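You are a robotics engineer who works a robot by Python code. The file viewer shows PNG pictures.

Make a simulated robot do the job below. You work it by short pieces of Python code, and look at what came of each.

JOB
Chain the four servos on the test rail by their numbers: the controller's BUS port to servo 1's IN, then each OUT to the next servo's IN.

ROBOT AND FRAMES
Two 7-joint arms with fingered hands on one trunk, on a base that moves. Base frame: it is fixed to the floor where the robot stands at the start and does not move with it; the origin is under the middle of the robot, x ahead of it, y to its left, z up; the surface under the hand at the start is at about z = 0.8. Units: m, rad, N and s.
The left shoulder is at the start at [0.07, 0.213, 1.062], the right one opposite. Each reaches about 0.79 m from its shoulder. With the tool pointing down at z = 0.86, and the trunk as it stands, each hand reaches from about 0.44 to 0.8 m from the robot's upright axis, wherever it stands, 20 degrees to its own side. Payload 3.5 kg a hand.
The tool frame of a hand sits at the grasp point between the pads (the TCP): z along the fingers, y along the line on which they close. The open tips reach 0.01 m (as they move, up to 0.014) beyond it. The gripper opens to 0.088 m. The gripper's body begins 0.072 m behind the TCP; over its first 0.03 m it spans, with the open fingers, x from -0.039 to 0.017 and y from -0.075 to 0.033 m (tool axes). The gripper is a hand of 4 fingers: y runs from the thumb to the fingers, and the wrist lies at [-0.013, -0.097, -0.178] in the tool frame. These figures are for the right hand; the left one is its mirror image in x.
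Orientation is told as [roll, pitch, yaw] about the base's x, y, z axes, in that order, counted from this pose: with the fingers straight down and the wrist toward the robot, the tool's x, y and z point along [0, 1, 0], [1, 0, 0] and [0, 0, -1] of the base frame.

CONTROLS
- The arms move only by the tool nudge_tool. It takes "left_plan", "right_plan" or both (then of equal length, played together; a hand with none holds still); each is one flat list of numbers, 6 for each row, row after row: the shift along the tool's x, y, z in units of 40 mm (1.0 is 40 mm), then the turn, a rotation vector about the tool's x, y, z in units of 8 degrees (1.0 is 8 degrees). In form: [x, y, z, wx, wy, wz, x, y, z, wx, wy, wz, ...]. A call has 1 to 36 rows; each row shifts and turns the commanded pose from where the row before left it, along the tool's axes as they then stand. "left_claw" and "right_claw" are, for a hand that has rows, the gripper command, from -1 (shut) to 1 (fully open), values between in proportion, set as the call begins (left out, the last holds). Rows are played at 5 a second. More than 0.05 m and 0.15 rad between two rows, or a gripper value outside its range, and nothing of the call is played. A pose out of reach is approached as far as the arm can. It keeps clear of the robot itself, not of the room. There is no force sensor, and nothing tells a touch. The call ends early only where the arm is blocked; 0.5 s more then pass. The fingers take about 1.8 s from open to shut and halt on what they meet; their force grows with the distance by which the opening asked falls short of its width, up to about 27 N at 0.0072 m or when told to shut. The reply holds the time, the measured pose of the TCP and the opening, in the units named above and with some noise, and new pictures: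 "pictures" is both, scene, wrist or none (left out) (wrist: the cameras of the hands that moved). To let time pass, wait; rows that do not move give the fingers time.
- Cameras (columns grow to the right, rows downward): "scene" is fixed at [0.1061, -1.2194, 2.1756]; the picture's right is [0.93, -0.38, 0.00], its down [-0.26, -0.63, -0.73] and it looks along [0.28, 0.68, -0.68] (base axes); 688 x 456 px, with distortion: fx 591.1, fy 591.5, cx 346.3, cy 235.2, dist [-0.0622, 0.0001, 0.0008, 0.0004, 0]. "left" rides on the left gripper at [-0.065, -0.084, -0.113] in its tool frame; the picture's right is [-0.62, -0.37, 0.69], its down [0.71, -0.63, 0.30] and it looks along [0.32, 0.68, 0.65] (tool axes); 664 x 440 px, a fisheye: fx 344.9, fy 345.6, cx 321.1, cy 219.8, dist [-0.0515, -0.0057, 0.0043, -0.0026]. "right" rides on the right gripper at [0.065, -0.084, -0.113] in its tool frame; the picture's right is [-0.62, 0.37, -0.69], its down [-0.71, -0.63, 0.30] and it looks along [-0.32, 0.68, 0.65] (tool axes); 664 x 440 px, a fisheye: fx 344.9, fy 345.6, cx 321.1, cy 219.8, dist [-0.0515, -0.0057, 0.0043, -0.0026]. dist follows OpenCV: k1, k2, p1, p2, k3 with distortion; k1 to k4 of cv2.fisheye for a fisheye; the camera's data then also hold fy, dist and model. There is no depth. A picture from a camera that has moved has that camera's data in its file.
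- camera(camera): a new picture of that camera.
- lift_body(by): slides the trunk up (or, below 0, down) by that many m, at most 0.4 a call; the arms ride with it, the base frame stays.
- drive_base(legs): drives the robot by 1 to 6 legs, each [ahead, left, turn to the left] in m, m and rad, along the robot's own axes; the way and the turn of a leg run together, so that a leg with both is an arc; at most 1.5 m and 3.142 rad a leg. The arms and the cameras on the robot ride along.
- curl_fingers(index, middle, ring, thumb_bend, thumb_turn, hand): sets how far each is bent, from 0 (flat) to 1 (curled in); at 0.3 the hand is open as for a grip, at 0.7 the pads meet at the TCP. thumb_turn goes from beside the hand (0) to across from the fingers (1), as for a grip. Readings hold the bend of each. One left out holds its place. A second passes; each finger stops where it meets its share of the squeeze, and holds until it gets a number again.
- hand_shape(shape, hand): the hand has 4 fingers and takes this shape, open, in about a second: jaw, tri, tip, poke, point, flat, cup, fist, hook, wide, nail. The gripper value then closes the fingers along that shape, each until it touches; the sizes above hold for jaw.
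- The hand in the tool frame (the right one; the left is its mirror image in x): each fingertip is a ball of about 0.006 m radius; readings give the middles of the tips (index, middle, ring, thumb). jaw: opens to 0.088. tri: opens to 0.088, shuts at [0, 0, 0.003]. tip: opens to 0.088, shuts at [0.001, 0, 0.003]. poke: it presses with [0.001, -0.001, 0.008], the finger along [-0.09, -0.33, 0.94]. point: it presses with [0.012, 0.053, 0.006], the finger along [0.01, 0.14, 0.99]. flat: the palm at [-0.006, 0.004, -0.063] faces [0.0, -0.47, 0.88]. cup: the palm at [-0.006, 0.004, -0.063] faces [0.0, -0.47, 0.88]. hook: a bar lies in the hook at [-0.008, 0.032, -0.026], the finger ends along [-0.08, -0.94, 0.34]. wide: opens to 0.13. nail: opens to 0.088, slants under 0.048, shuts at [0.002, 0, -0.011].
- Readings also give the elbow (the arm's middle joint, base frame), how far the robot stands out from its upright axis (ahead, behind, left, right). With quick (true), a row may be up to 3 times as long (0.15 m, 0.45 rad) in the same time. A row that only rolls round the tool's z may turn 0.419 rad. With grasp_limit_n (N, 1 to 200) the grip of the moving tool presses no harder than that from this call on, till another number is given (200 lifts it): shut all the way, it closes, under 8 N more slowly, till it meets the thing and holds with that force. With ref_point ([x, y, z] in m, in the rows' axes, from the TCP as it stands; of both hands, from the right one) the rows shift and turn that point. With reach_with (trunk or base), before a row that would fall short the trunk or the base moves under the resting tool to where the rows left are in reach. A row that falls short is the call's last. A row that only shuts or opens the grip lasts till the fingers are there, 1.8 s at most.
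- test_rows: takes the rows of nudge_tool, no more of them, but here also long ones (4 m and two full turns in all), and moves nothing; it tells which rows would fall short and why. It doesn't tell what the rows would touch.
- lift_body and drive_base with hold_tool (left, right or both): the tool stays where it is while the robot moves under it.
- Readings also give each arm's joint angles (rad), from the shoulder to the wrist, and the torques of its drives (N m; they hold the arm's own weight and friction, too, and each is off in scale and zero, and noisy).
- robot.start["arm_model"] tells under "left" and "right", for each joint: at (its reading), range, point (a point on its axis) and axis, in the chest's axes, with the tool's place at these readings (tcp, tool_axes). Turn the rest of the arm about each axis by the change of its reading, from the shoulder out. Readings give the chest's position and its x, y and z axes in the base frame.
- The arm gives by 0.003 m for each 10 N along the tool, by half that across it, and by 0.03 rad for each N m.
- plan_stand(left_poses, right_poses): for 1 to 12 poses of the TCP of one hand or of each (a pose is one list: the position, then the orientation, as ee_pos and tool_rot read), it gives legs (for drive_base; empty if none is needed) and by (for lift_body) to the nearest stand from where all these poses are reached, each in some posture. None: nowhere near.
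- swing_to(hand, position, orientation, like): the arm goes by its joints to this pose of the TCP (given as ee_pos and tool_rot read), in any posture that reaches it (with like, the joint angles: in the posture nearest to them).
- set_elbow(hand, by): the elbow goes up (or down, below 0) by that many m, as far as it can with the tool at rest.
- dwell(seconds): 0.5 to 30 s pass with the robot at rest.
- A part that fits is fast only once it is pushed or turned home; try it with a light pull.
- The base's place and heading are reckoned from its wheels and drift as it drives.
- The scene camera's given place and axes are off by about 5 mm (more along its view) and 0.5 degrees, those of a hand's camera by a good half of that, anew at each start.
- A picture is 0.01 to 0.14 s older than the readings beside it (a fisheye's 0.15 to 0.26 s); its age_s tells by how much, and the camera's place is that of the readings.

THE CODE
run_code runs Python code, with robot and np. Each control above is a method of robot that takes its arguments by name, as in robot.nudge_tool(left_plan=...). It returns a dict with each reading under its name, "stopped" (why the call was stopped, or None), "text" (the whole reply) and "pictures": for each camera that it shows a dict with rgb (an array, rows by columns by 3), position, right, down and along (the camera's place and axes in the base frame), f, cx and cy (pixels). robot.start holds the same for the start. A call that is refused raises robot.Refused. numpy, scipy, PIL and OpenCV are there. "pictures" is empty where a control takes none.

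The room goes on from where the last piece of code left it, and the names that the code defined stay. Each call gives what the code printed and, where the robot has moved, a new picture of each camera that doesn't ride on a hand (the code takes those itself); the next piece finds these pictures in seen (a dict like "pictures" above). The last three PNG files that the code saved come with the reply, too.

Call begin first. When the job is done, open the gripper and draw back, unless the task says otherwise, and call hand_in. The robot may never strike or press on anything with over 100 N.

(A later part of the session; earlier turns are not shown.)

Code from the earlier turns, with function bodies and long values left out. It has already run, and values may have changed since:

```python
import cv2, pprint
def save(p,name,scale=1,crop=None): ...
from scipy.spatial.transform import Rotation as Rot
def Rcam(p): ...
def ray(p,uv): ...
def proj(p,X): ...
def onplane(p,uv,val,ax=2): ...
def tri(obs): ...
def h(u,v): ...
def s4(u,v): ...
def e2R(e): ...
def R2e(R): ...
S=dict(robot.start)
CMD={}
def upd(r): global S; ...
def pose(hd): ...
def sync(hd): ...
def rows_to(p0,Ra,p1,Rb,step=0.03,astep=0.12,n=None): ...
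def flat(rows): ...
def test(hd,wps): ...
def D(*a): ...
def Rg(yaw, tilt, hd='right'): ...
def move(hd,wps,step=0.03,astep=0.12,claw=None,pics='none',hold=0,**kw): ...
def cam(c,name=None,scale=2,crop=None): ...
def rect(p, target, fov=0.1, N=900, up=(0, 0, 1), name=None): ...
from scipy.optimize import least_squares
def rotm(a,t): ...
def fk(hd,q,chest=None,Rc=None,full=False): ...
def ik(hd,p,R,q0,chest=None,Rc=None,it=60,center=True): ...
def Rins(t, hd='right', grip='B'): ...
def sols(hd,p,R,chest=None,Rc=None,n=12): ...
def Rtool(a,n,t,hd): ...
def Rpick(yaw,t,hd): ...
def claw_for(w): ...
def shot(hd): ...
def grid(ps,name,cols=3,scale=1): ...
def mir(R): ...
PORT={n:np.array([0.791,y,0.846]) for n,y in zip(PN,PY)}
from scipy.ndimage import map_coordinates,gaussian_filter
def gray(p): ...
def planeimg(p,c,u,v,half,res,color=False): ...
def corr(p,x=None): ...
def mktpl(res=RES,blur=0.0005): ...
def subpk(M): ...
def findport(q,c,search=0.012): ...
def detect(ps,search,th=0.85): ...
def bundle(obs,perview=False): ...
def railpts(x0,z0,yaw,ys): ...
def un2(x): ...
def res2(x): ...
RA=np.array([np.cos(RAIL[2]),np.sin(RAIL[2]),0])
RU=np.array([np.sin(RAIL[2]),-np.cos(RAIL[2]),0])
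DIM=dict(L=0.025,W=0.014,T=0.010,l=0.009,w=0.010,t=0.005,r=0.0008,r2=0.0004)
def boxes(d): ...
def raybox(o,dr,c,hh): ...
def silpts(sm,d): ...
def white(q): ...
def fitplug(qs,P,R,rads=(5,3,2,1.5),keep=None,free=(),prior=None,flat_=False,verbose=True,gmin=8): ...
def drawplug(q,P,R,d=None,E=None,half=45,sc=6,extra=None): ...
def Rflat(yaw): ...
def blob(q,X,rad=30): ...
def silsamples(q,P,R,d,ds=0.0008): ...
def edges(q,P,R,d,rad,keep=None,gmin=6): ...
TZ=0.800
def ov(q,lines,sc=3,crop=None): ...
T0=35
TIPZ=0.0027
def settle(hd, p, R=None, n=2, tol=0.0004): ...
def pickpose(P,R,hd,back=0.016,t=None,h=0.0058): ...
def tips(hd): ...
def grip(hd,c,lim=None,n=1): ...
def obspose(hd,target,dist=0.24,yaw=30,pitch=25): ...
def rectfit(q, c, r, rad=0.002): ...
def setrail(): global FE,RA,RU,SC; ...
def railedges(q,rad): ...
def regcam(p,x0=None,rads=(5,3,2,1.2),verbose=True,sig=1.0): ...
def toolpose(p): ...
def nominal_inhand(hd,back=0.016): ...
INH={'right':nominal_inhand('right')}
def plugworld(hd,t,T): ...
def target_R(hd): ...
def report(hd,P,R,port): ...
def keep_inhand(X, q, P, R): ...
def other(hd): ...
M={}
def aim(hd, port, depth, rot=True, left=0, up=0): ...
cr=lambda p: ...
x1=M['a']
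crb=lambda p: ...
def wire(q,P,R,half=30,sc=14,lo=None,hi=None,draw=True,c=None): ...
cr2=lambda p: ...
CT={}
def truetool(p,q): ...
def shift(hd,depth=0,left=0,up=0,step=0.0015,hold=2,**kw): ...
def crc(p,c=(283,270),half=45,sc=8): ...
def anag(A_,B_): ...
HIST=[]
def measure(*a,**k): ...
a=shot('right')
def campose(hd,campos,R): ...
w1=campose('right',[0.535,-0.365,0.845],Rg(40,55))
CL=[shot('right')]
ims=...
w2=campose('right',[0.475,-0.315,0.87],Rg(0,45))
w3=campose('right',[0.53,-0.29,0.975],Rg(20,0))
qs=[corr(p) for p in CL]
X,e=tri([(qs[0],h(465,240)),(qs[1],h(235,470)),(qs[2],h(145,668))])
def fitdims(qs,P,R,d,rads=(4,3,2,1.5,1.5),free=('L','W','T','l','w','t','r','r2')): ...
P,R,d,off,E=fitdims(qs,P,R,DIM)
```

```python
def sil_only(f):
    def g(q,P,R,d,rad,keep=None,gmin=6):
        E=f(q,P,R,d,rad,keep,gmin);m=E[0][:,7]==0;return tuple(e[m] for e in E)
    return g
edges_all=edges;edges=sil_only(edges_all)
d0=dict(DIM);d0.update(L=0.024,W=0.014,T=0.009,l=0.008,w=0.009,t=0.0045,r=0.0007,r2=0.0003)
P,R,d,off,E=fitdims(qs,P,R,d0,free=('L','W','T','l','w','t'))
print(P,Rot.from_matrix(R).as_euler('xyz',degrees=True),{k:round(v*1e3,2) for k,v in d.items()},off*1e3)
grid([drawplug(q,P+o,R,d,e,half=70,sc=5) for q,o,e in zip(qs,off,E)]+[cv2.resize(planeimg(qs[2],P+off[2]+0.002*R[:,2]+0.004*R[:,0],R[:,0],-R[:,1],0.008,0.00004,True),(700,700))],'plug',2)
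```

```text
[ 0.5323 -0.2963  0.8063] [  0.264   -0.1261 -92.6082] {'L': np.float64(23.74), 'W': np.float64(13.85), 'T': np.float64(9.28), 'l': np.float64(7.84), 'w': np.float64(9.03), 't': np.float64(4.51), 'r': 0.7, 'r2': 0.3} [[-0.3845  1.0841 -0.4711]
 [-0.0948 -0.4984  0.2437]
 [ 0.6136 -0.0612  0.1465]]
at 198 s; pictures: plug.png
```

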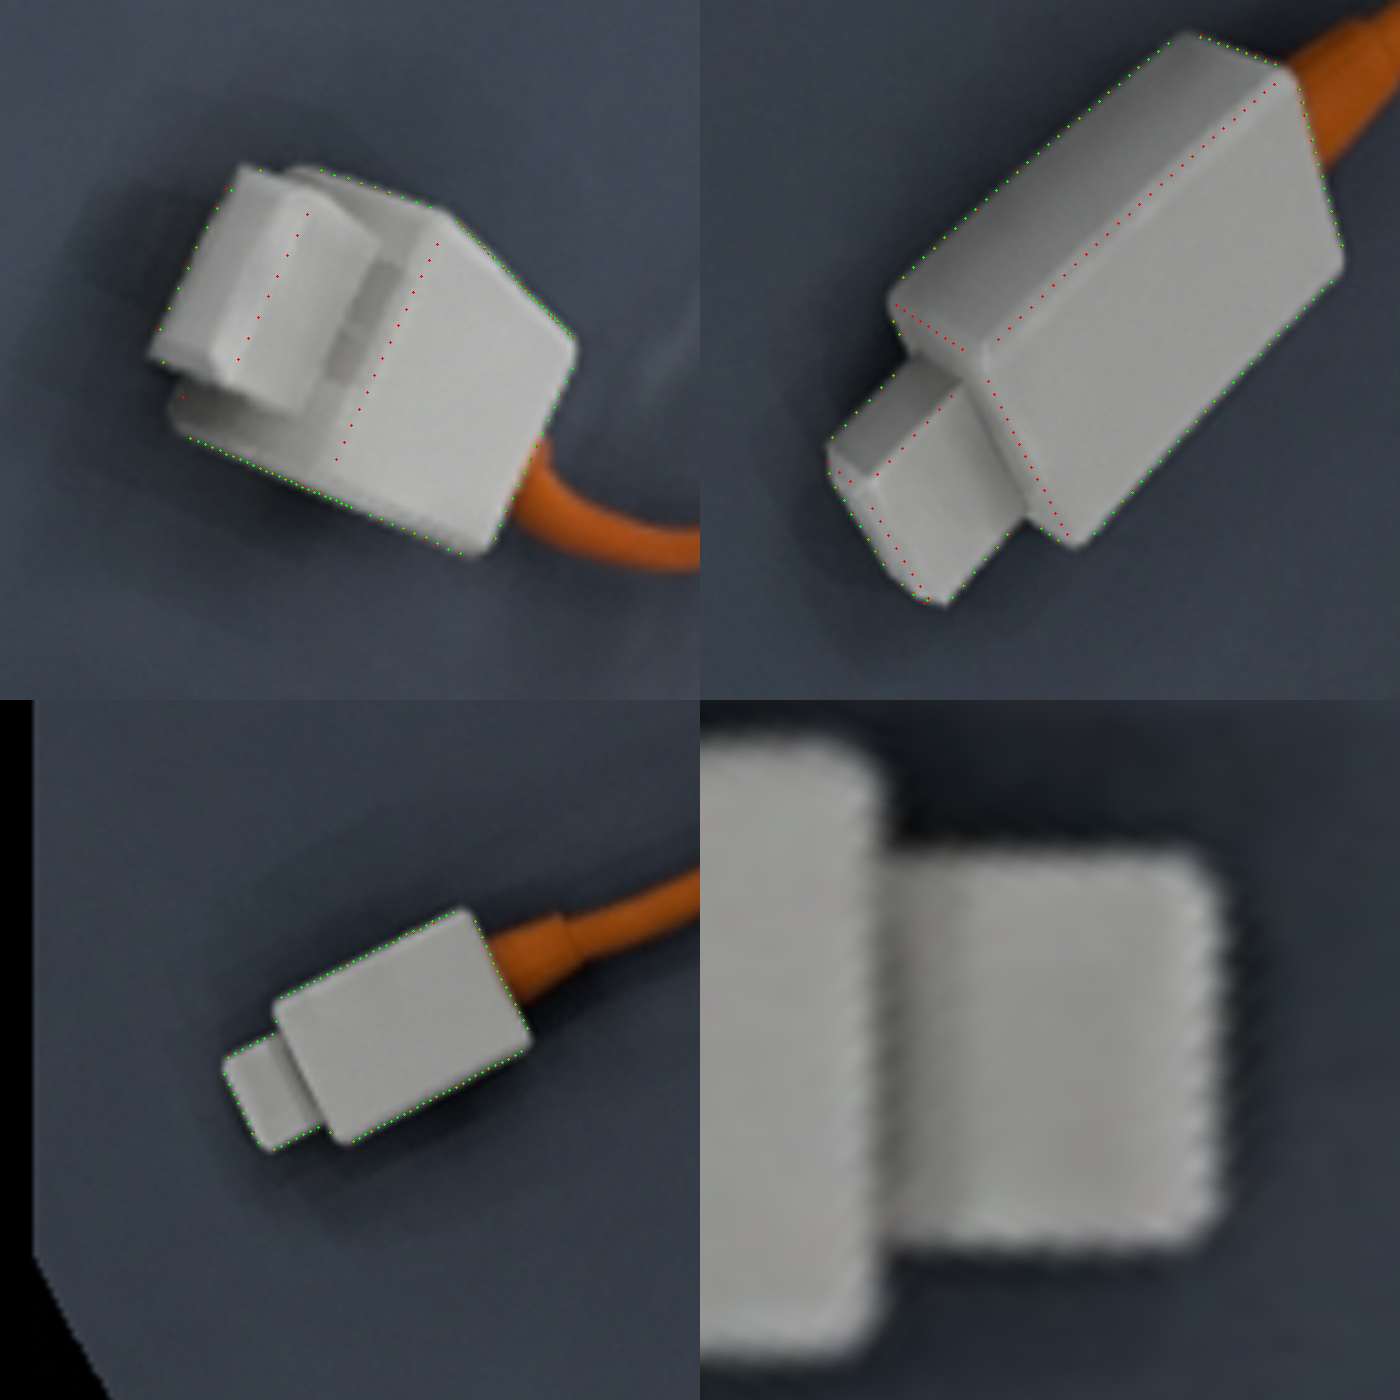

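```python
DIM.update(L=0.024,W=0.014,T=0.0092,l=0.008,w=0.0091,t=0.00455,r=0.0007,r2=0.0003)
def edges(q,P,R,d,rad,keep=None,gmin=4):
    sm=silsamples(q,P,R,d,0.0006);X=silpts(sm,d)
    if keep is not None: m=keep(X,q,P,R);sm=sm[m];X=X[m]
    if len(sm)==0: return sm,np.zeros((0,2)),np.zeros((0,2)),np.zeros(0)
    uv=proj(q,X@R.T+P)
    ax=np.argmin(np.abs(sm[:,1:4]),1);tg=proj(q,(X+0.0005*np.eye(3)[ax])@R.T+P)-uv;tl=np.linalg.norm(tg,axis=1);tg/=tl[:,None]
    nn=np.c_[tg[:,1],-tg[:,0]];sg=np.sign(((proj(q,(X+0.0005*sm[:,4:7])@R.T+P)-uv)*nn).sum(1)+1e-9);nn*=sg[:,None]
    ts=np.arange(-rad-1.5,rad+1.51,0.25);I=0;f=q['rgb'].astype(np.float32)
    for o_ in(-0.7,0,0.7):
        Q=uv[:,None]+ts[None,:,None]*nn[:,None]+o_*tg[:,None]
        I=I+cv2.remap(f,Q[...,0].astype(np.float32),Q[...,1].astype(np.float32),cv2.INTER_CUBIC,borderMode=cv2.BORDER_REPLICATE)/3
    Gc=gaussian_filter(-np.gradient(I,0.25,axis=1),(0,1.5,0));inn=sm[:,7]==1
    if rad>2.1:
        G=gaussian_filter(-np.gradient(I.min(2),0.25,axis=1),(0,2));G[inn]=np.abs(G[inn])
    else: G=np.sqrt((Gc**2).mean(2))
    pk=np.zeros_like(G,bool);pk[:,1:-1]=(G[:,1:-1]>=G[:,:-2])&(G[:,1:-1]>=G[:,2:]);Wt=np.where(pk,G*np.exp(-0.5*(ts/rad)**2),-1)
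    k=np.argmax(Wt[:,5:-5],1)+5;ar=np.arange(len(k))
    g0,g1,g2=G[ar,k-1],G[ar,k],G[ar,k+1];ok=pk[ar,k]&(g1>gmin)&(uv.min(1)>2)&(uv[:,0]<661)&(uv[:,1]<437)
    t=ts[k]+0.25*0.5*(g0-g2)/np.minimum(g0-2*g1+g2,-1e-6)
    w=np.sqrt(np.minimum(1,g1/18)*np.minimum(1,tl*1.2))*np.where(inn,0.5,1)
    return sm[ok],(uv+t[:,None]*nn)[ok],nn[ok],w[ok]
def fitplug(qs,P,R,rads=(5,3,2,1.5),keep=None,free=(),prior=None,flat_=False,verbose=True,gmin=4):
    d=dict(DIM);P=np.array(P,float);R=R.copy()
    for rad in rads:
        E=[edges(q,P,R,d,rad,keep,gmin) for q in qs];XS=[silpts(e[0],d) if len(e[0]) else None for e in E]
        def un(x): return P+x[:3],Rot.from_rotvec(x[3:6]).as_matrix()@R
        def res(x):
            P2,R2=un(x)
            return np.concatenate([((proj(q,X@R2.T+P2)-uv)*nn).sum(1) for q,X,(sm,uv,nn,g) in zip(qs,XS,E) if len(sm)]+[np.zeros(0)])
        W=np.concatenate([e[3] for e in E]);x=np.zeros(6)
        for it in range(6):
            r_=res(x);w=W/np.sqrt(1+(r_/(0.3*rad*(2 if it<2 else 1)))**2)
            def f(x):
                P2,R2=un(x);o=[res(x)*w,x*[1,1,1,.02,.02,.02]*10]
                if flat_: o.append(R2[2,:2]*300)
                if prior is not None: o.append(prior(P2,R2))
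                return np.concatenate(o)
            f0=f(x);J=np.stack([(f(x+e_*1e-6)-f0)/1e-6 for e_ in np.eye(6)],1);x=x-np.linalg.lstsq(J,f0,rcond=None)[0]
        r_=res(x);P,R=un(x)
    fitplug.med=np.median(np.abs(r_));fitplug.inl=(np.abs(r_)<0.6).mean()
    if verbose: print('n',[len(e[0]) for e in E],'med res',np.round(fitplug.med,2),'inl',np.round(fitplug.inl,2))
    return P,R,d,E
def ontable(q,X0,yaw0,rad=30,name='plug',qs=None):
    # plug lying flat near X0: coarse search over place and heading, then edge fit
    cen,px=blob(q,np.r_[X0[:2],TZ+0.007],rad);W=onplane(q,px.astype(float),TZ+0.0075);c=W.mean(0)
    u,s_,vt=np.linalg.svd(W[:,:2]-c[:2],full_matrices=False);ya=np.degrees(np.arctan2(vt[0,1],vt[0,0]))
    if np.cos(np.radians(ya-yaw0))<0: ya+=180
    best=None
    for dy in (0,-12,12):
        R=Rflat(ya+dy);P=np.r_[c[:2],TZ+0.0052]+0.009*R[:,0]
        P,R,d,E=fitplug(qs or [q],P,R,rads=(6,4,3,2,1.5),flat_=True,prior=lambda P,R:[(P[2]-TZ-0.0052)/0.0003],verbose=False)
        sc=fitplug.inl*sum(e[3].sum() for e in E)
        if best is None or sc>best[0]: best=(sc,P,R,E,fitplug.med)
    sc,P,R,E,med=best;print('plug',P,'yaw',round(np.degrees(np.arctan2(R[1,0],R[0,0])),1),'score',round(sc),'med',round(med,2))
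    if name: save(drawplug(q,P,R,None,E[0],half=50,sc=6),name)
    return P,R
print(ontable(corr(a),[0.655,0.275],80,name=None)[0])
Pp,Rp=ontable(corr(a),[0.655,0.275],80,name=None)
g,G=pickpose(Pp,Rp,'right')
move('right',[([0.6,0.0,0.95],Rpick(90,35,'right')),(g+[0,-0.02,0.08],G),(g+[0,-0.018,0.02],G)],claw=claw_for(0.032))
o,O=obspose('left',PORT['BUS']-0.035*RA,0.23,50,10);print(o)
move('left',[(o,O)])
a=shot('right');b=shot('left');qa=regcam(a);qb=regcam(b)
Pp,Rp=ontable(qa,Pp-0.01*Rp[:,0],80)
save(b,'b',2)
```

```text
code45:22: RuntimeWarning: invalid value encountered in sqrt
  w=np.sqrt(np.minimum(1,g1/18)*np.minimum(1,tl*1.2))*np.where(inn,0.5,1)
plug [0.6588 0.2876 0.8052] yaw 63.6 score 130 med 0.2
[0.6588 0.2876 0.8052]
plug [0.6588 0.2876 0.8052] yaw 63.6 score 130 med 0.2
right at [0.6511 0.2536 0.8274] err mm [ 0.1 -0.3 -0.6] rot err deg [ 0.11 -0.05  0.5 ] open 0.0321
[0.7433 0.4368 0.8684]
left at [0.7435 0.4378 0.8689] err mm [0.2 1.  0.5] rot err deg [-0.18 -0.37 -0.16] open 0.0157
right reg n 606 605 med 0.08 dx mm [-0.4 -0.8  0.1] mrad [-0.1 -2.5 -2.4] rects [0, 1, 2, 3, 4, 5, 6, 7, 8, 9, 10, 11, 12, 13]
left reg n 250 249 med 0.06 dx mm [-1.   0.3 -0. ] mrad [-0.1 -0.2  1.2] rects [0, 1, 2, 3, 9, 13]
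plug [0.6589 0.2885 0.8052] yaw 63.8 score 110 med 0.21
at 207 s; pictures: scene, plug.png, b.png
```

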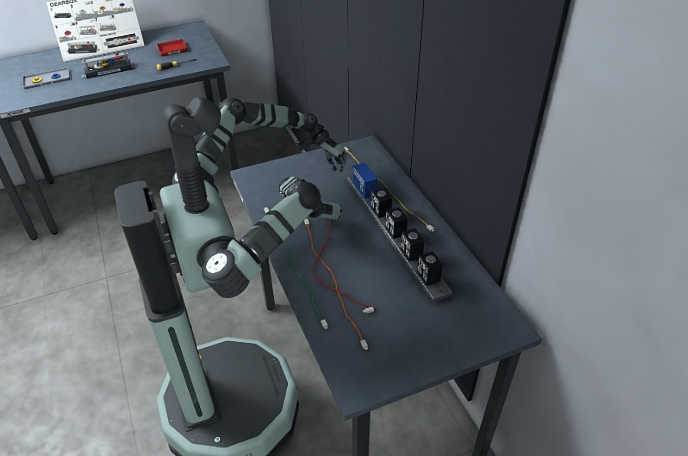

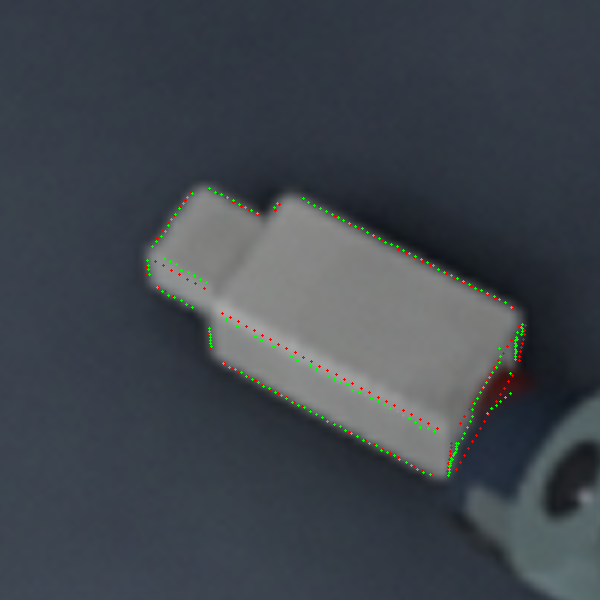

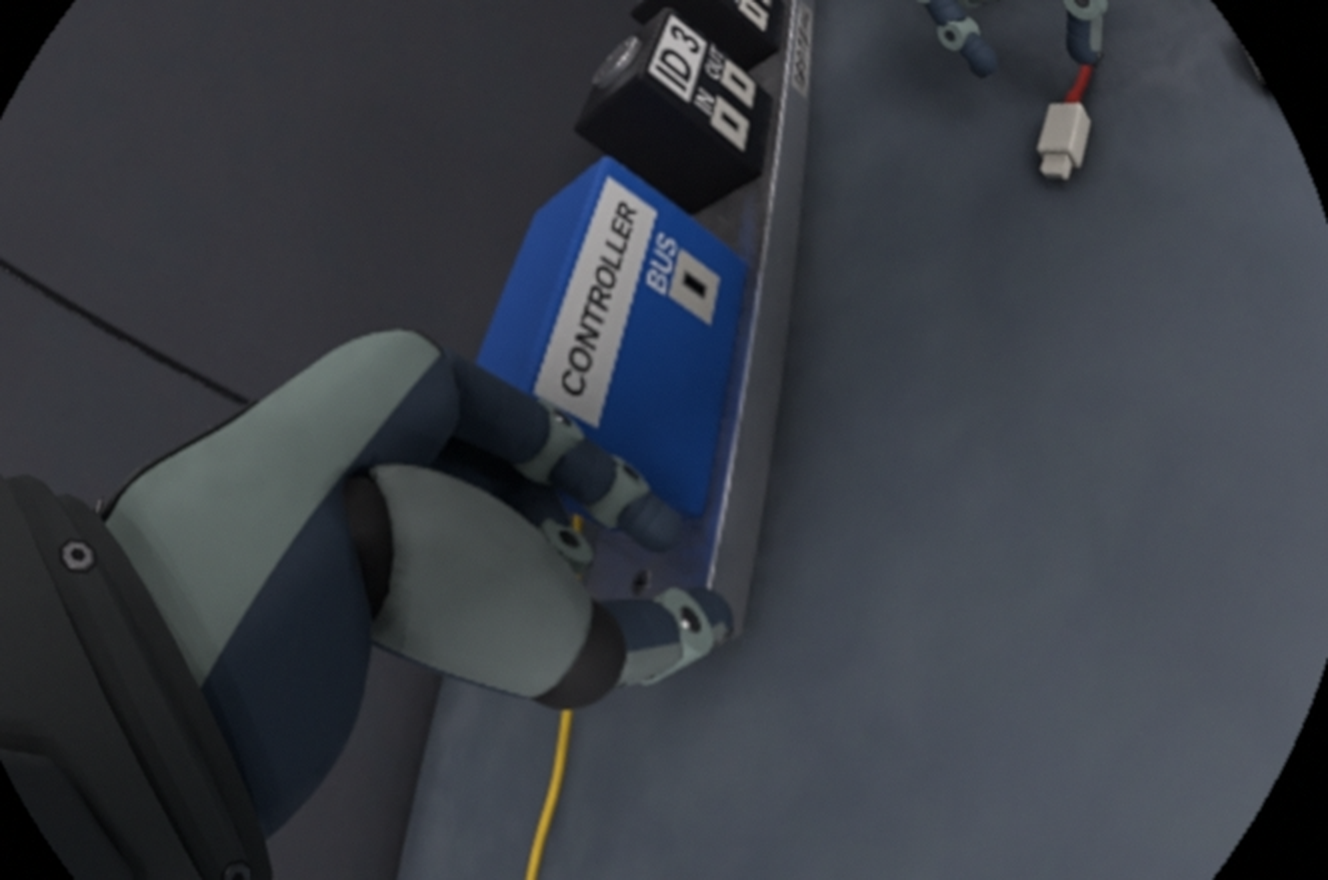

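```python
import warnings;warnings.filterwarnings('ignore')
def cmd_for(hd,g,G,t,T):
    # command that brings the true tool (now t,T) to g,G
    c,C=CMD[hd];return c+(g-t),G@T.T@C
def pick(hd,Pp,Rp,a,qa,back=0.0145,lim=9,h=0.0058,w=None):
    g,G=pickpose(Pp,Rp,hd,back,h=h);t,T=truetool(a,qa);c,C=cmd_for(hd,g,G,t,T)
    print('true-cmd',np.round((t-CMD[hd][0])*1e3,1))
    move(hd,[(c+[0,0,0.016],C)],step=0.01,astep=0.06,claw=None if w is None else claw_for(w));move(hd,[(c,C)],step=0.004,hold=1)
    grip(hd,-1,lim);grip(hd,-1,None,3)
    INH[hd]=nominal_inhand(hd,back)
    x=shot(hd)
    move(hd,[(c+[0,0,0.03],C)],step=0.008)
    return x
def nominal_inhand(hd,back=0.016):
    Q=Rpick(0,T0,hd);return Q.T@np.array([back,0,-0.001])+[0,0,TIPZ],Q.T
x=pick('right',Pp,Rp,a,qa)
def present(hd,port,depth=-0.014,via=None):
    p,R=INH[hd];T=target_R(hd)@R.T;t=PORT[port]+(depth-DIM['l'])*RA-T@p
    c,C=CMD[hd]
    move(hd,[(c+[0,0,0.04],C)]+(via or [])+[(t-0.04*RA+[0,0,0.03],T),(t-0.012*RA,T)],step=0.015,astep=0.08);move(hd,[(t,T)],step=0.005)
present('right','BUS')
measure('right','BUS',rads=(5,3,2,1.5,1.2),verbose=True)
grid([crc(x,(280,270),45,7),crc(M['a'],(280,270),45,7)],'cmp',2)
```

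```text
true-cmd [ 0.  -0.7  0.5]
right at [0.6514 0.2742 0.8253] err mm [-0.4 -0.6  1.8] rot err deg [ 0.3  -0.03  0.66] open 0.0321
right at [0.6521 0.2744 0.8097] err mm [ 0.3 -0.4  2.2] rot err deg [ 0.41 -0.08  0.49] open 0.0324
open 0.0222 [0.001, 0.0188, 0.0043] [0.0011, -0.0181, 0.003] [0.6526 0.2743 0.8098]
open 0.0015 [0.0008, 0.0076, 0.005] [0.0014, -0.0133, 0.003] [0.6532 0.2733 0.8103]
right at [0.6515 0.2732 0.839 ] err mm [-0.3 -1.6  1.5] rot err deg [-0.13  0.12 -0.08] open 0.0067
right at [0.7379 0.3202 0.8471] err mm [-1.   0.5  1.5] rot err deg [ 0.05 -0.39  0.25] open 0.006
right at [0.7499 0.3203 0.8454] err mm [-1.   0.5 -0.2] rot err deg [ 0.03 -0.39  0.3 ] open 0.006
right reg n 212 209 med 0.09 dx mm [-0.  -1.5 -0.2] mrad [ 0.   0.3 -0.3] rects [0, 1, 9, 13]
left reg n 231 231 med 0.06 dx mm [-0.6 -0.2 -0.4] mrad [0.3 0.6 0.9] rects [0, 1, 2, 3, 9, 13]
n [78, 130] med res 0.2 inl 0.86
n [78, 130] shift in hand mm [-0.2  2.8  0.9] deg [ 1.5 -1.6  3.5] true-read mm [ 0.1 -1.   0.5] read-cmd [-1.1  0.6 -0.3]
nose vs slot: depth -15.19 left 2.95 up 1.47 mm | roll 1.5 pitch -2.0 yaw 3.7 deg
at 222 s; pictures: scene, plug.png, cmp.png
```

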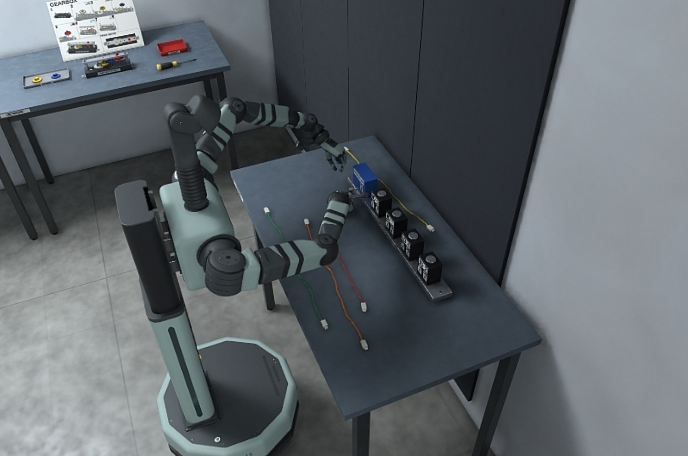

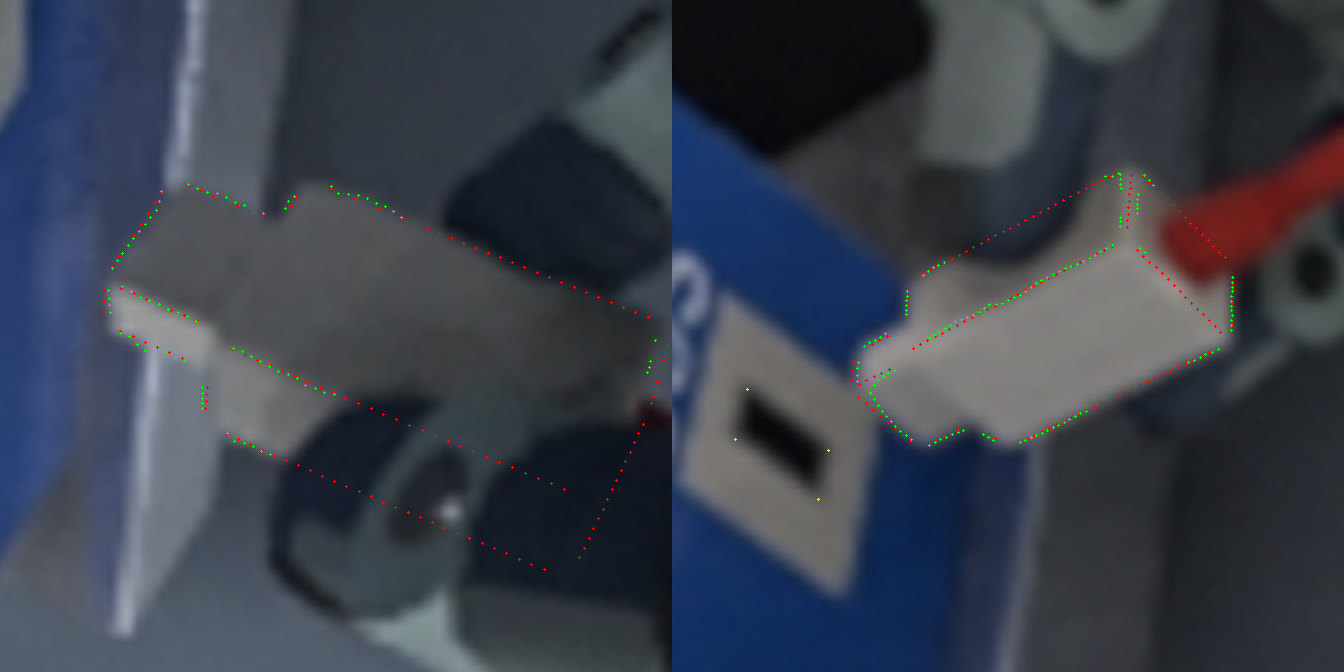

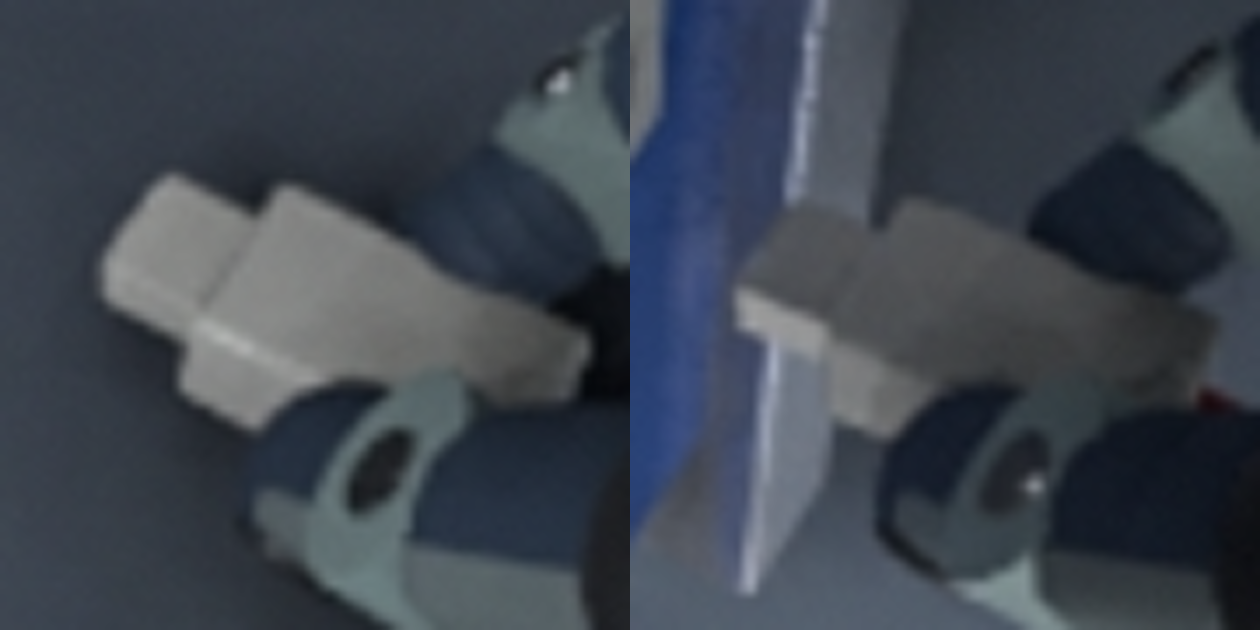

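```python
def tipsinplug(hd): return (np.array(S[hd+'_fingertips'])[[0,3]]@M['T'].T+M['t']-M['P'])@M['R']*1e3
print(S['right_fingertips'],S['right_opening'],tipsinplug('right'))
c,C=aim('right','BUS',-0.005)
move('right',[(c-0.004*RA,C),(c,C)],step=0.002,astep=0.015,hold=2)
measure('right','BUS',rads=(2,1.5,1.2));print(tipsinplug('right'))
```

```text
[[-0.0001, 0.0097, 0.0045], [-0.007, -0.0026, -0.0459], [-0.0206, -0.0042, -0.053], [-0.0002, -0.0125, 0.002]] 0.006 [[-13.7934 -10.1545   1.7231]
 [-14.7703  12.1237   3.0754]]
right at [0.7591 0.3182 0.845 ] err mm [-1.5 -0.4 -0.1] rot err deg [-0.07 -0.26  0.16] open 0.006
n [78, 123] shift in hand mm [-0.2  0.7  0.2] deg [ 1.  -0.3  2.2] true-read mm [0.4 0.4 0.2] read-cmd [-1.6 -0.5 -0.1]
nose vs slot: depth -5.47 left 1.41 up 0.06 mm | roll 0.9 pitch -0.1 yaw 2.2 deg
[[-13.7417 -10.228    2.0338]
 [-14.6407  12.0748   2.9708]]
at 225 s; pictures: scene, plug.png
```

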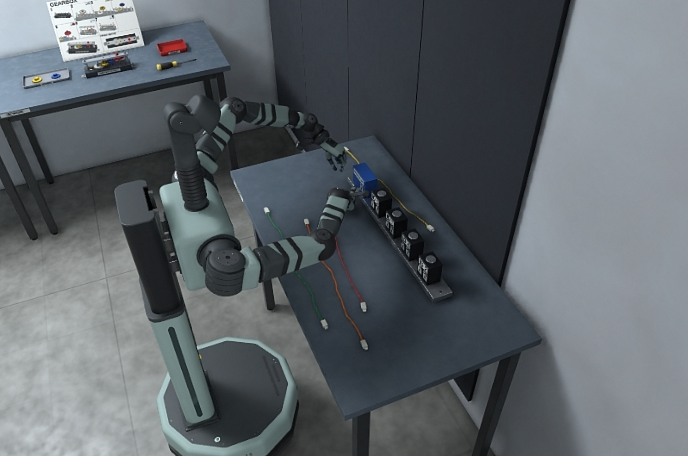

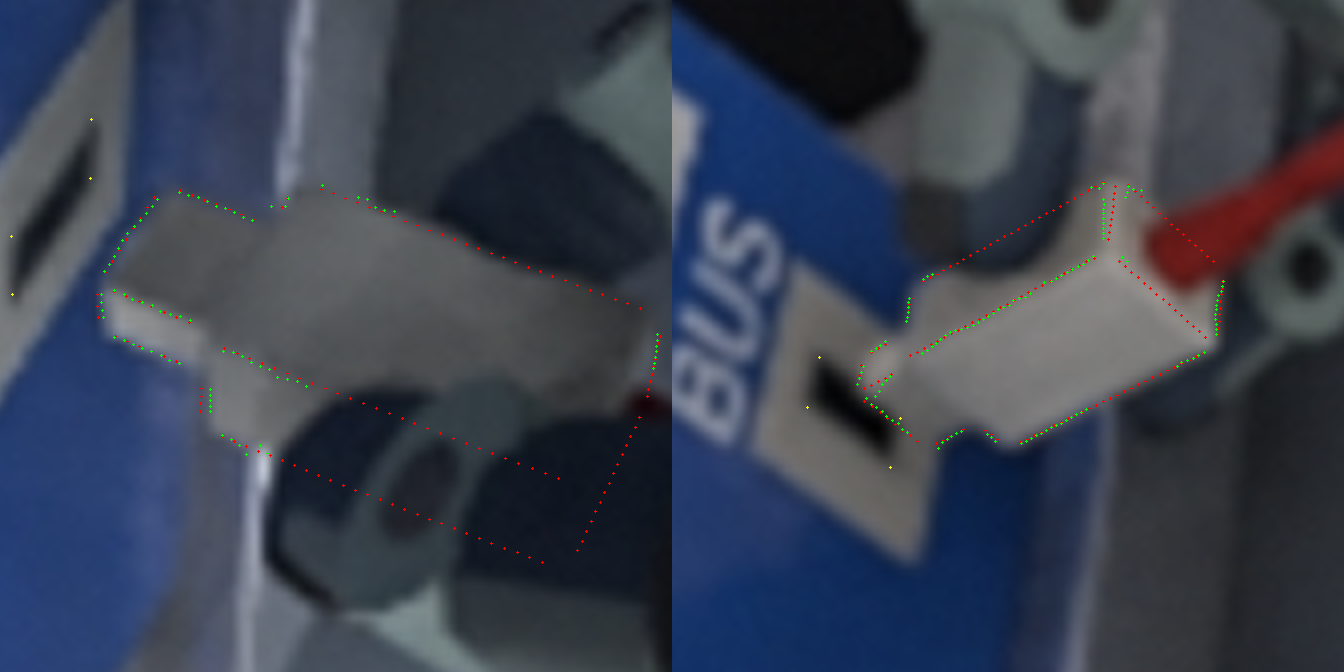

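```python
c,C=aim('right','BUS',-0.0025,rot=False)
move('right',[(c,C)],step=0.001,hold=1)
measure('right','BUS',rads=(2,1.5,1.2))
```

```text
right at [0.7627 0.3179 0.8456] err mm [-0.9  0.7  0.6] rot err deg [-0.1  -0.21  0.22] open 0.006
n [77, 134] shift in hand mm [0.1 0.1 0.1] deg [-0.2 -0.2  0.2] true-read mm [-0.6 -0.6 -0.6] read-cmd [-0.7  0.6  0.5]
nose vs slot: depth -2.49 left 0.17 up -0.11 mm | roll 0.7 pitch -0.3 yaw 2.4 deg
at 226 s; pictures: scene, plug.png
```

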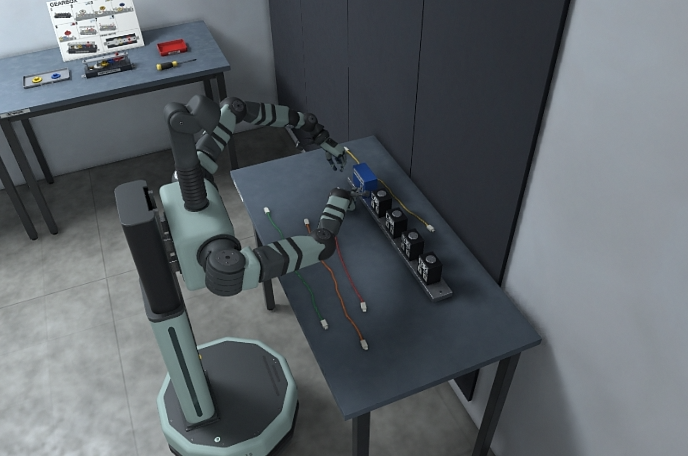

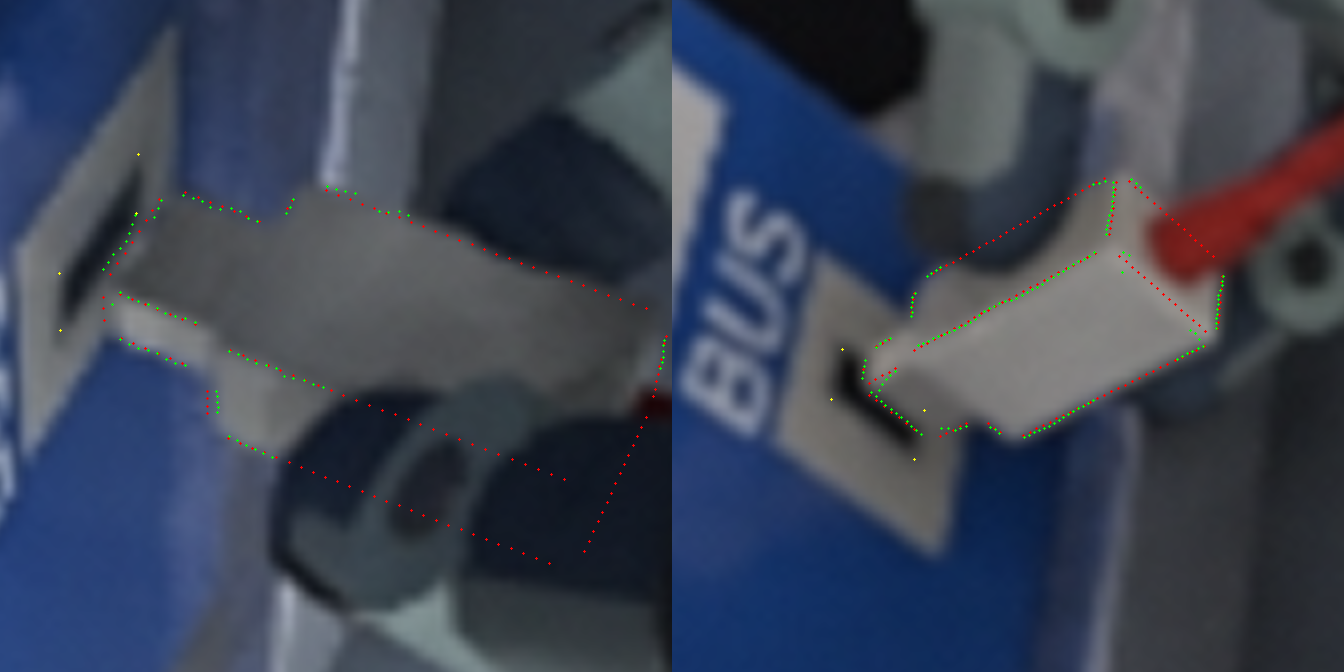

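```python
_keep0=keep_inhand
def keep_inhand(X,q,P,R): return _keep0(X,q,P,R)&(((X@R.T+P)-PORT['BUS'])@RA<-0.0006)
shift('right',2.5,-0.15,0.1,step=0.001,hold=1)
measure('right','BUS',rads=(2,1.5,1.2),name='p1');print((M['t']-CMD['right'][0])*1e3)
shift('right',1.5,0,0,step=0.00075,hold=1)
measure('right','BUS',rads=(2,1.5,1.2));print((M['t']-CMD['right'][0])*1e3)
```

```text
right at [0.7648 0.3168 0.8453] err mm [-1.3 -0.3  0.2] rot err deg [-0.06 -0.25  0.27] open 0.0059
n [59, 112] shift in hand mm [-0.1 -0.1 -0.2] deg [-0.7 -0.   0.2] true-read mm [0.3 0.3 0.2] read-cmd [-1.3 -0.2  0.2]
nose vs slot: depth 0.13 left 0.07 up 0.22 mm | roll -0.0 pitch -0.3 yaw 2.7 deg
[-1.0824  0.1324  0.3383]
right at [0.765  0.3168 0.8455] err mm [-2.6 -0.3  0.4] rot err deg [-0.07 -0.26  0.16] open 0.006
n [56, 105] shift in hand mm [ 0.1 -0.1  0. ] deg [ 0.3 -3.4  2.4] true-read mm [-1.  -0.   0.8] read-cmd [-0.5 -0.2 -0.8]
nose vs slot: depth 1.24 left -0.06 up 0.32 mm | roll 0.2 pitch -3.6 yaw 5.1 deg
[-1.4874 -0.1949 -0.0014]
at 229 s; pictures: scene, p1.png, plug.png
```

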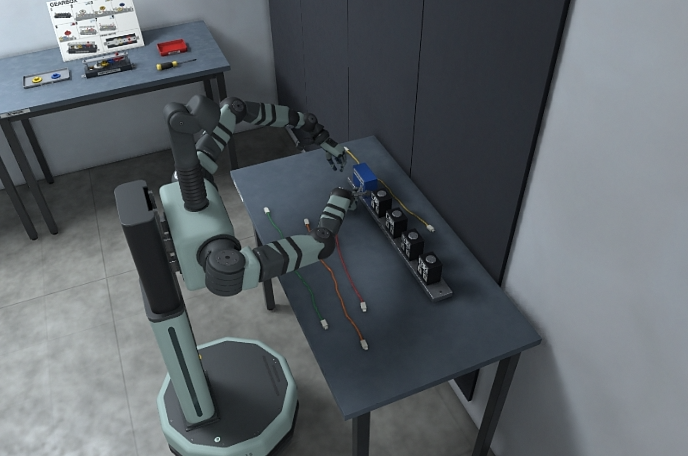

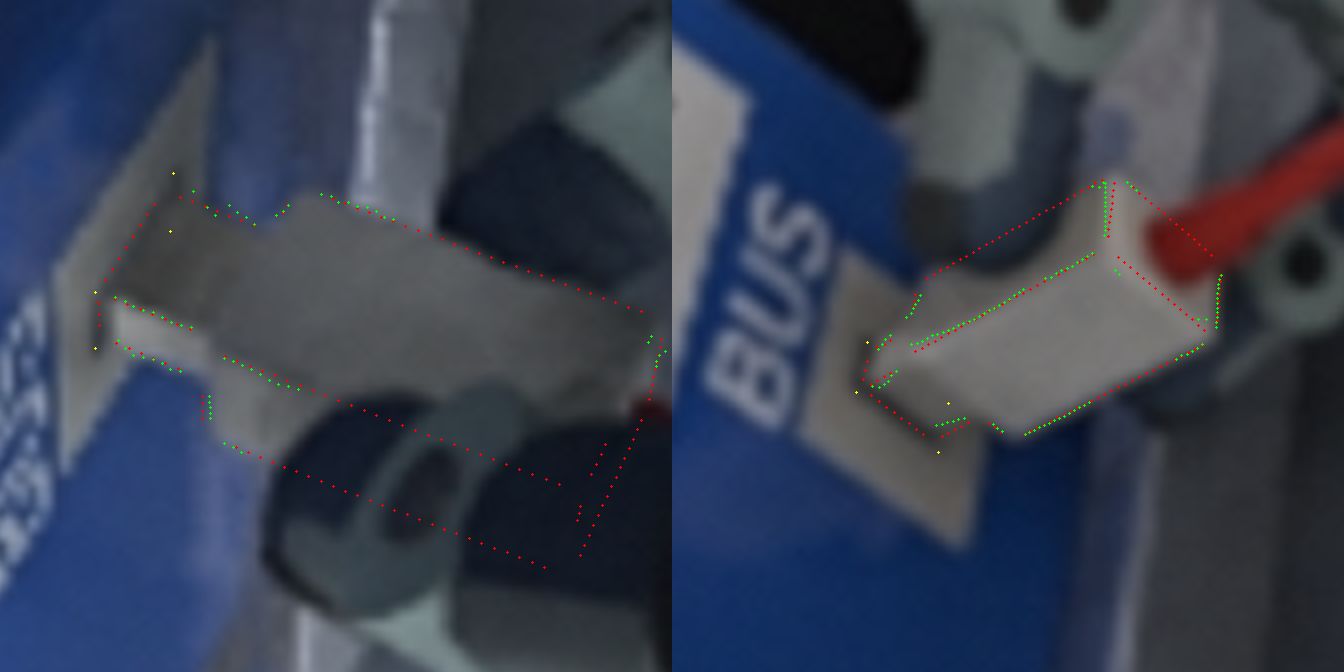

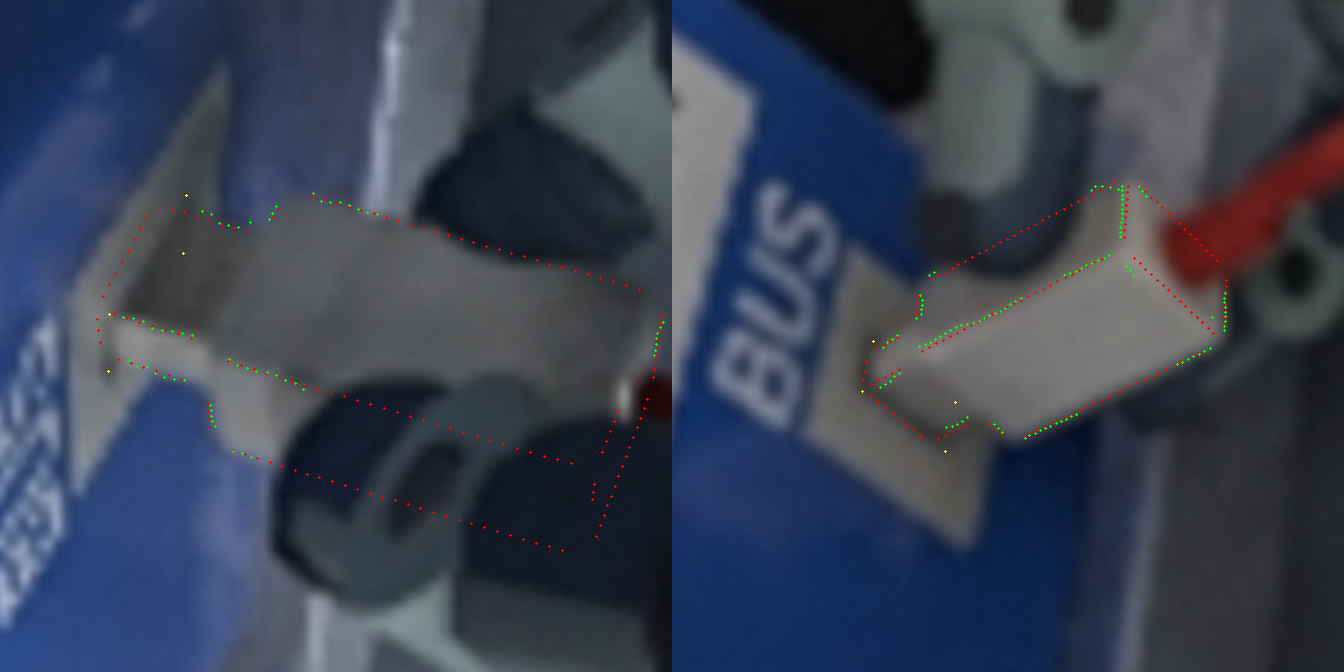

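```python
shift('right',0.5,1.5,1.2,step=0.0007,hold=0)
shift('right',1.0,0,0,step=0.0005,hold=1)
measure('right','BUS',rads=(3,2,1.5,1.2));print((M['t']-CMD['right'][0])*1e3,tipsinplug('right'))
```

```text
right at [0.7668 0.3186 0.8477] err mm [-1.3  0.   1.4] rot err deg [-0.09 -0.2   0.22] open 0.006
right at [0.7662 0.3201 0.8467] err mm [-2.9  1.5  0.4] rot err deg [ 0.03 -0.32  0.33] open 0.0059
n [54, 94] shift in hand mm [-0.5 -1.3 -0.7] deg [ 1.6  5.4 -5.4] true-read mm [ 0.7 -1.2 -0.3] read-cmd [-2.9  1.6  0.4]
nose vs slot: depth 1.54 left 0.03 up 0.26 mm | roll 2.0 pitch 1.7 yaw -0.4 deg
[-2.2029  0.4312  0.1296] [[-13.2556 -10.4984   1.7507]
 [-13.4603  11.4947   2.5819]]
at 232 s; pictures: scene, plug.png
```

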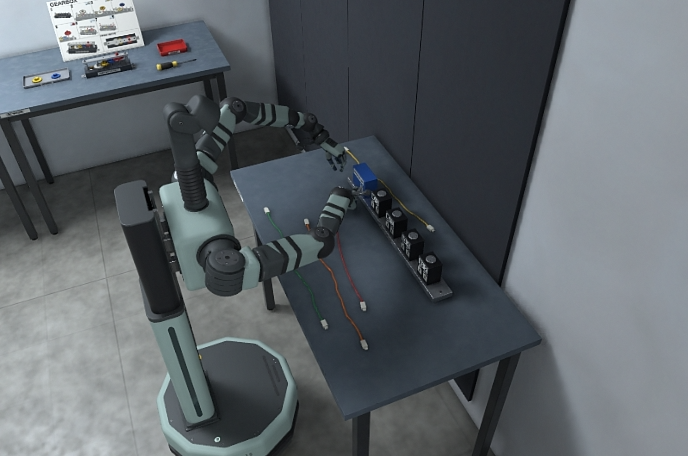

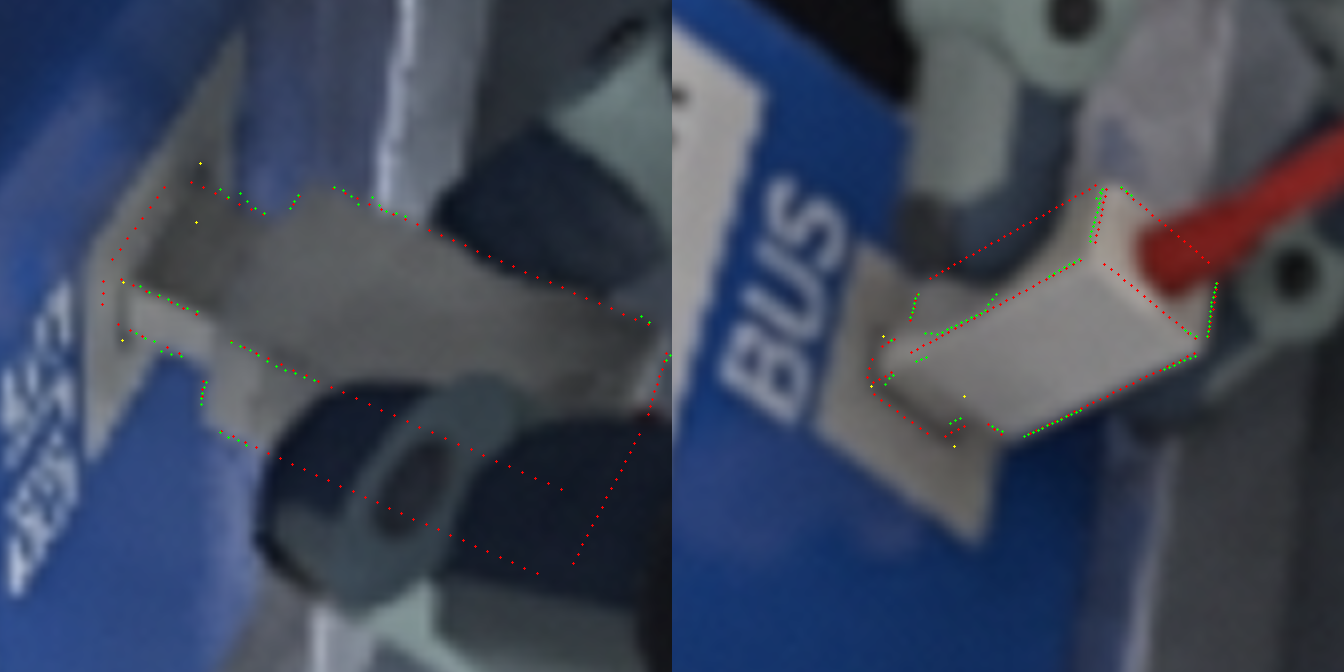

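```python
shift('right',2.5,0,0.0,step=0.00085,hold=0)
measure('right','BUS',rads=(4,3,2,1.5,1.2));print((M['t']-CMD['right'][0])*1e3,tipsinplug('right'),S['right_joint torques'])
print([h_['a']['S']['right_joint torques'] for h_ in HIST[-5:]])
```

```text
right at [0.7687 0.3183 0.8461] err mm [-2.9 -0.3 -0.2] rot err deg [-0.08 -0.12  0.56] open 0.0059
n [49, 95] shift in hand mm [-0.5 -0.   0.2] deg [-0.4 -1.  -0.6] true-read mm [-1.1  0.6  0.2] read-cmd [-2.8 -0.3 -0.2]
nose vs slot: depth 1.78 left -0.04 up 0.37 mm | roll 1.6 pitch 0.7 yaw -0.7 deg
[-3.9186  0.3215 -0.0341] [[-12.8858 -10.4422   1.7946]
 [-12.7083  11.5448   2.7816]] [18.79, 0.34, 6.49, 0.53, -2.2, 0.46, -0.04]
[[16.98, -1.27, 6.21, 1.85, -1.3, -0.16, -0.1], [17.44, -0.86, 6.28, 1.55, -1.5, -0.04, -0.09], [18.18, -0.53, 6.62, 1.21, -1.85, 0.12, -0.08], [18.17, -0.45, 6.37, 1.19, -1.86, 0.17, -0.07], [18.79, 0.34, 6.49, 0.53, -2.2, 0.46, -0.04]]
at 233 s; pictures: scene, plug.png
```

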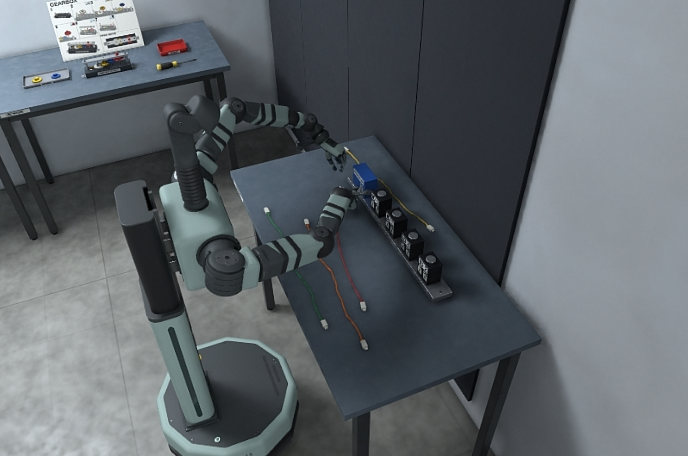

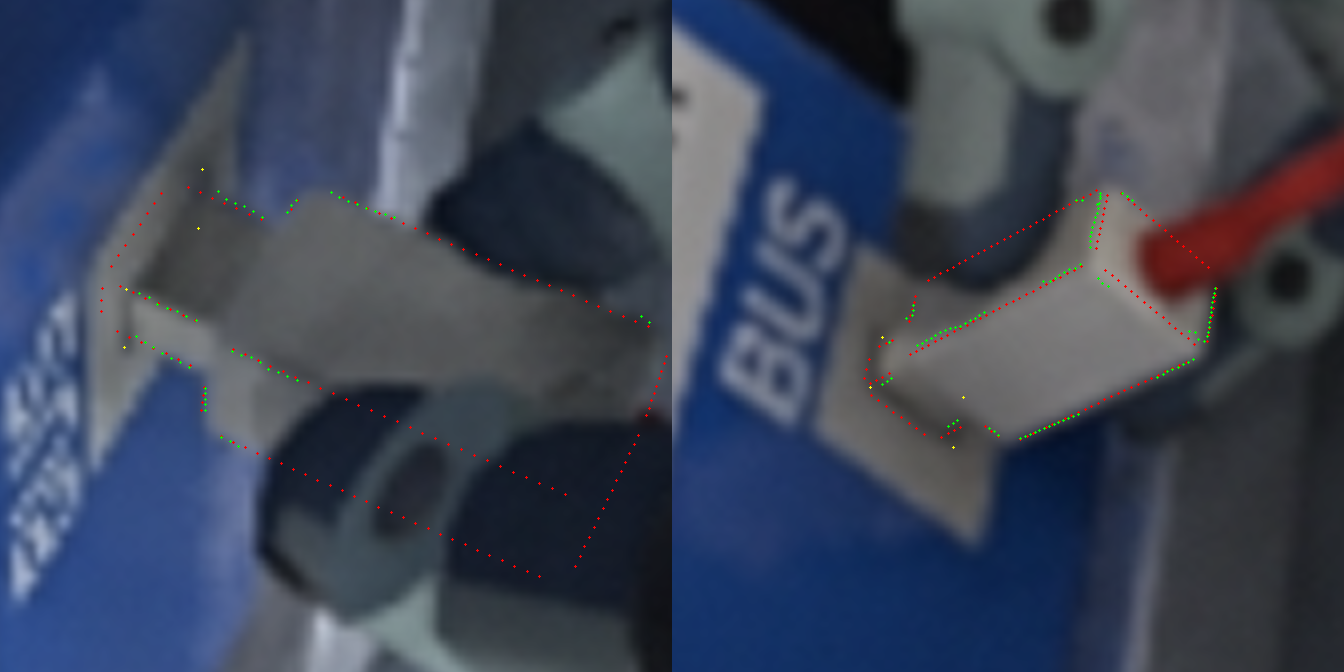

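```python
def force(hd,Snow,Sref,pt=None):
    q=Snow[hd+'_joint angles'];a_,A,pts,axs=fk(hd,q,Snow['chest position'],np.array(Snow['chest axes']).T,True)
    J=np.cross(axs,a_-pts);dt=np.array(Snow[hd+'_joint torques'])-np.array(Sref[hd+'_joint torques'])
    w=1/np.array([.3,.3,.2,.2,.08,.06,.04])
    F=np.linalg.lstsq(J*w[:,None],dt*w,rcond=None)[0]
    return np.round([F@RA,-F@RU,F[2]],1),np.round(dt-J@F,2)
ref=HIST[-5]['a']['S']
for h_ in HIST[-7:]: print(np.round(h_['e']@RA*1e3,2),force('right',h_['a']['S'],ref))
print('earlier tries')
for h_ in HIST[:2]: print(force('right',h_['a']['S'],x1['S']))
```

```text
-15.19 (array([-0.1, -0.1,  0.4]), array([-0.28, -0.01,  0.24, -0.04,  0.02,  0.01, -0.01]))
-5.47 (array([-0.4, -0.6,  0.3]), array([-0.13,  0.15, -0.02,  0.1 , -0.02,  0.  , -0.  ]))
-2.49 (array([0., 0., 0.]), array([0., 0., 0., 0., 0., 0., 0.]))
0.13 (array([1.1, 0.1, 0.2]), array([ 0.09,  0.06, -0.1 , -0.01, -0.01, -0.01, -0.  ]))
1.24 (array([2.6, 0.5, 0.9]), array([ 0.14,  0.03, -0.11, -0.02, -0.  , -0.01, -0.01]))
1.54 (array([3.1, 0.7, 0.5]), array([ 0.25,  0.02, -0.27,  0.08, -0.02,  0.  , -0.  ]))
1.78 (array([5.5, 1.1, 0.5]), array([ 0.32,  0.03, -0.35,  0.09, -0.02,  0.  , -0.01]))
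earlier tries
(array([0.7, 0.2, 0.3]), array([ 0.35,  0.01, -0.36,  0.07, -0.03, -0.01, -0.  ]))
(array([2.7, 1.6, 0.1]), array([ 0.72, -0.4 , -0.5 , -0.04,  0.02,  0.01, -0.03]))
at 233 s; pictures: none, as the robot has not moved
```

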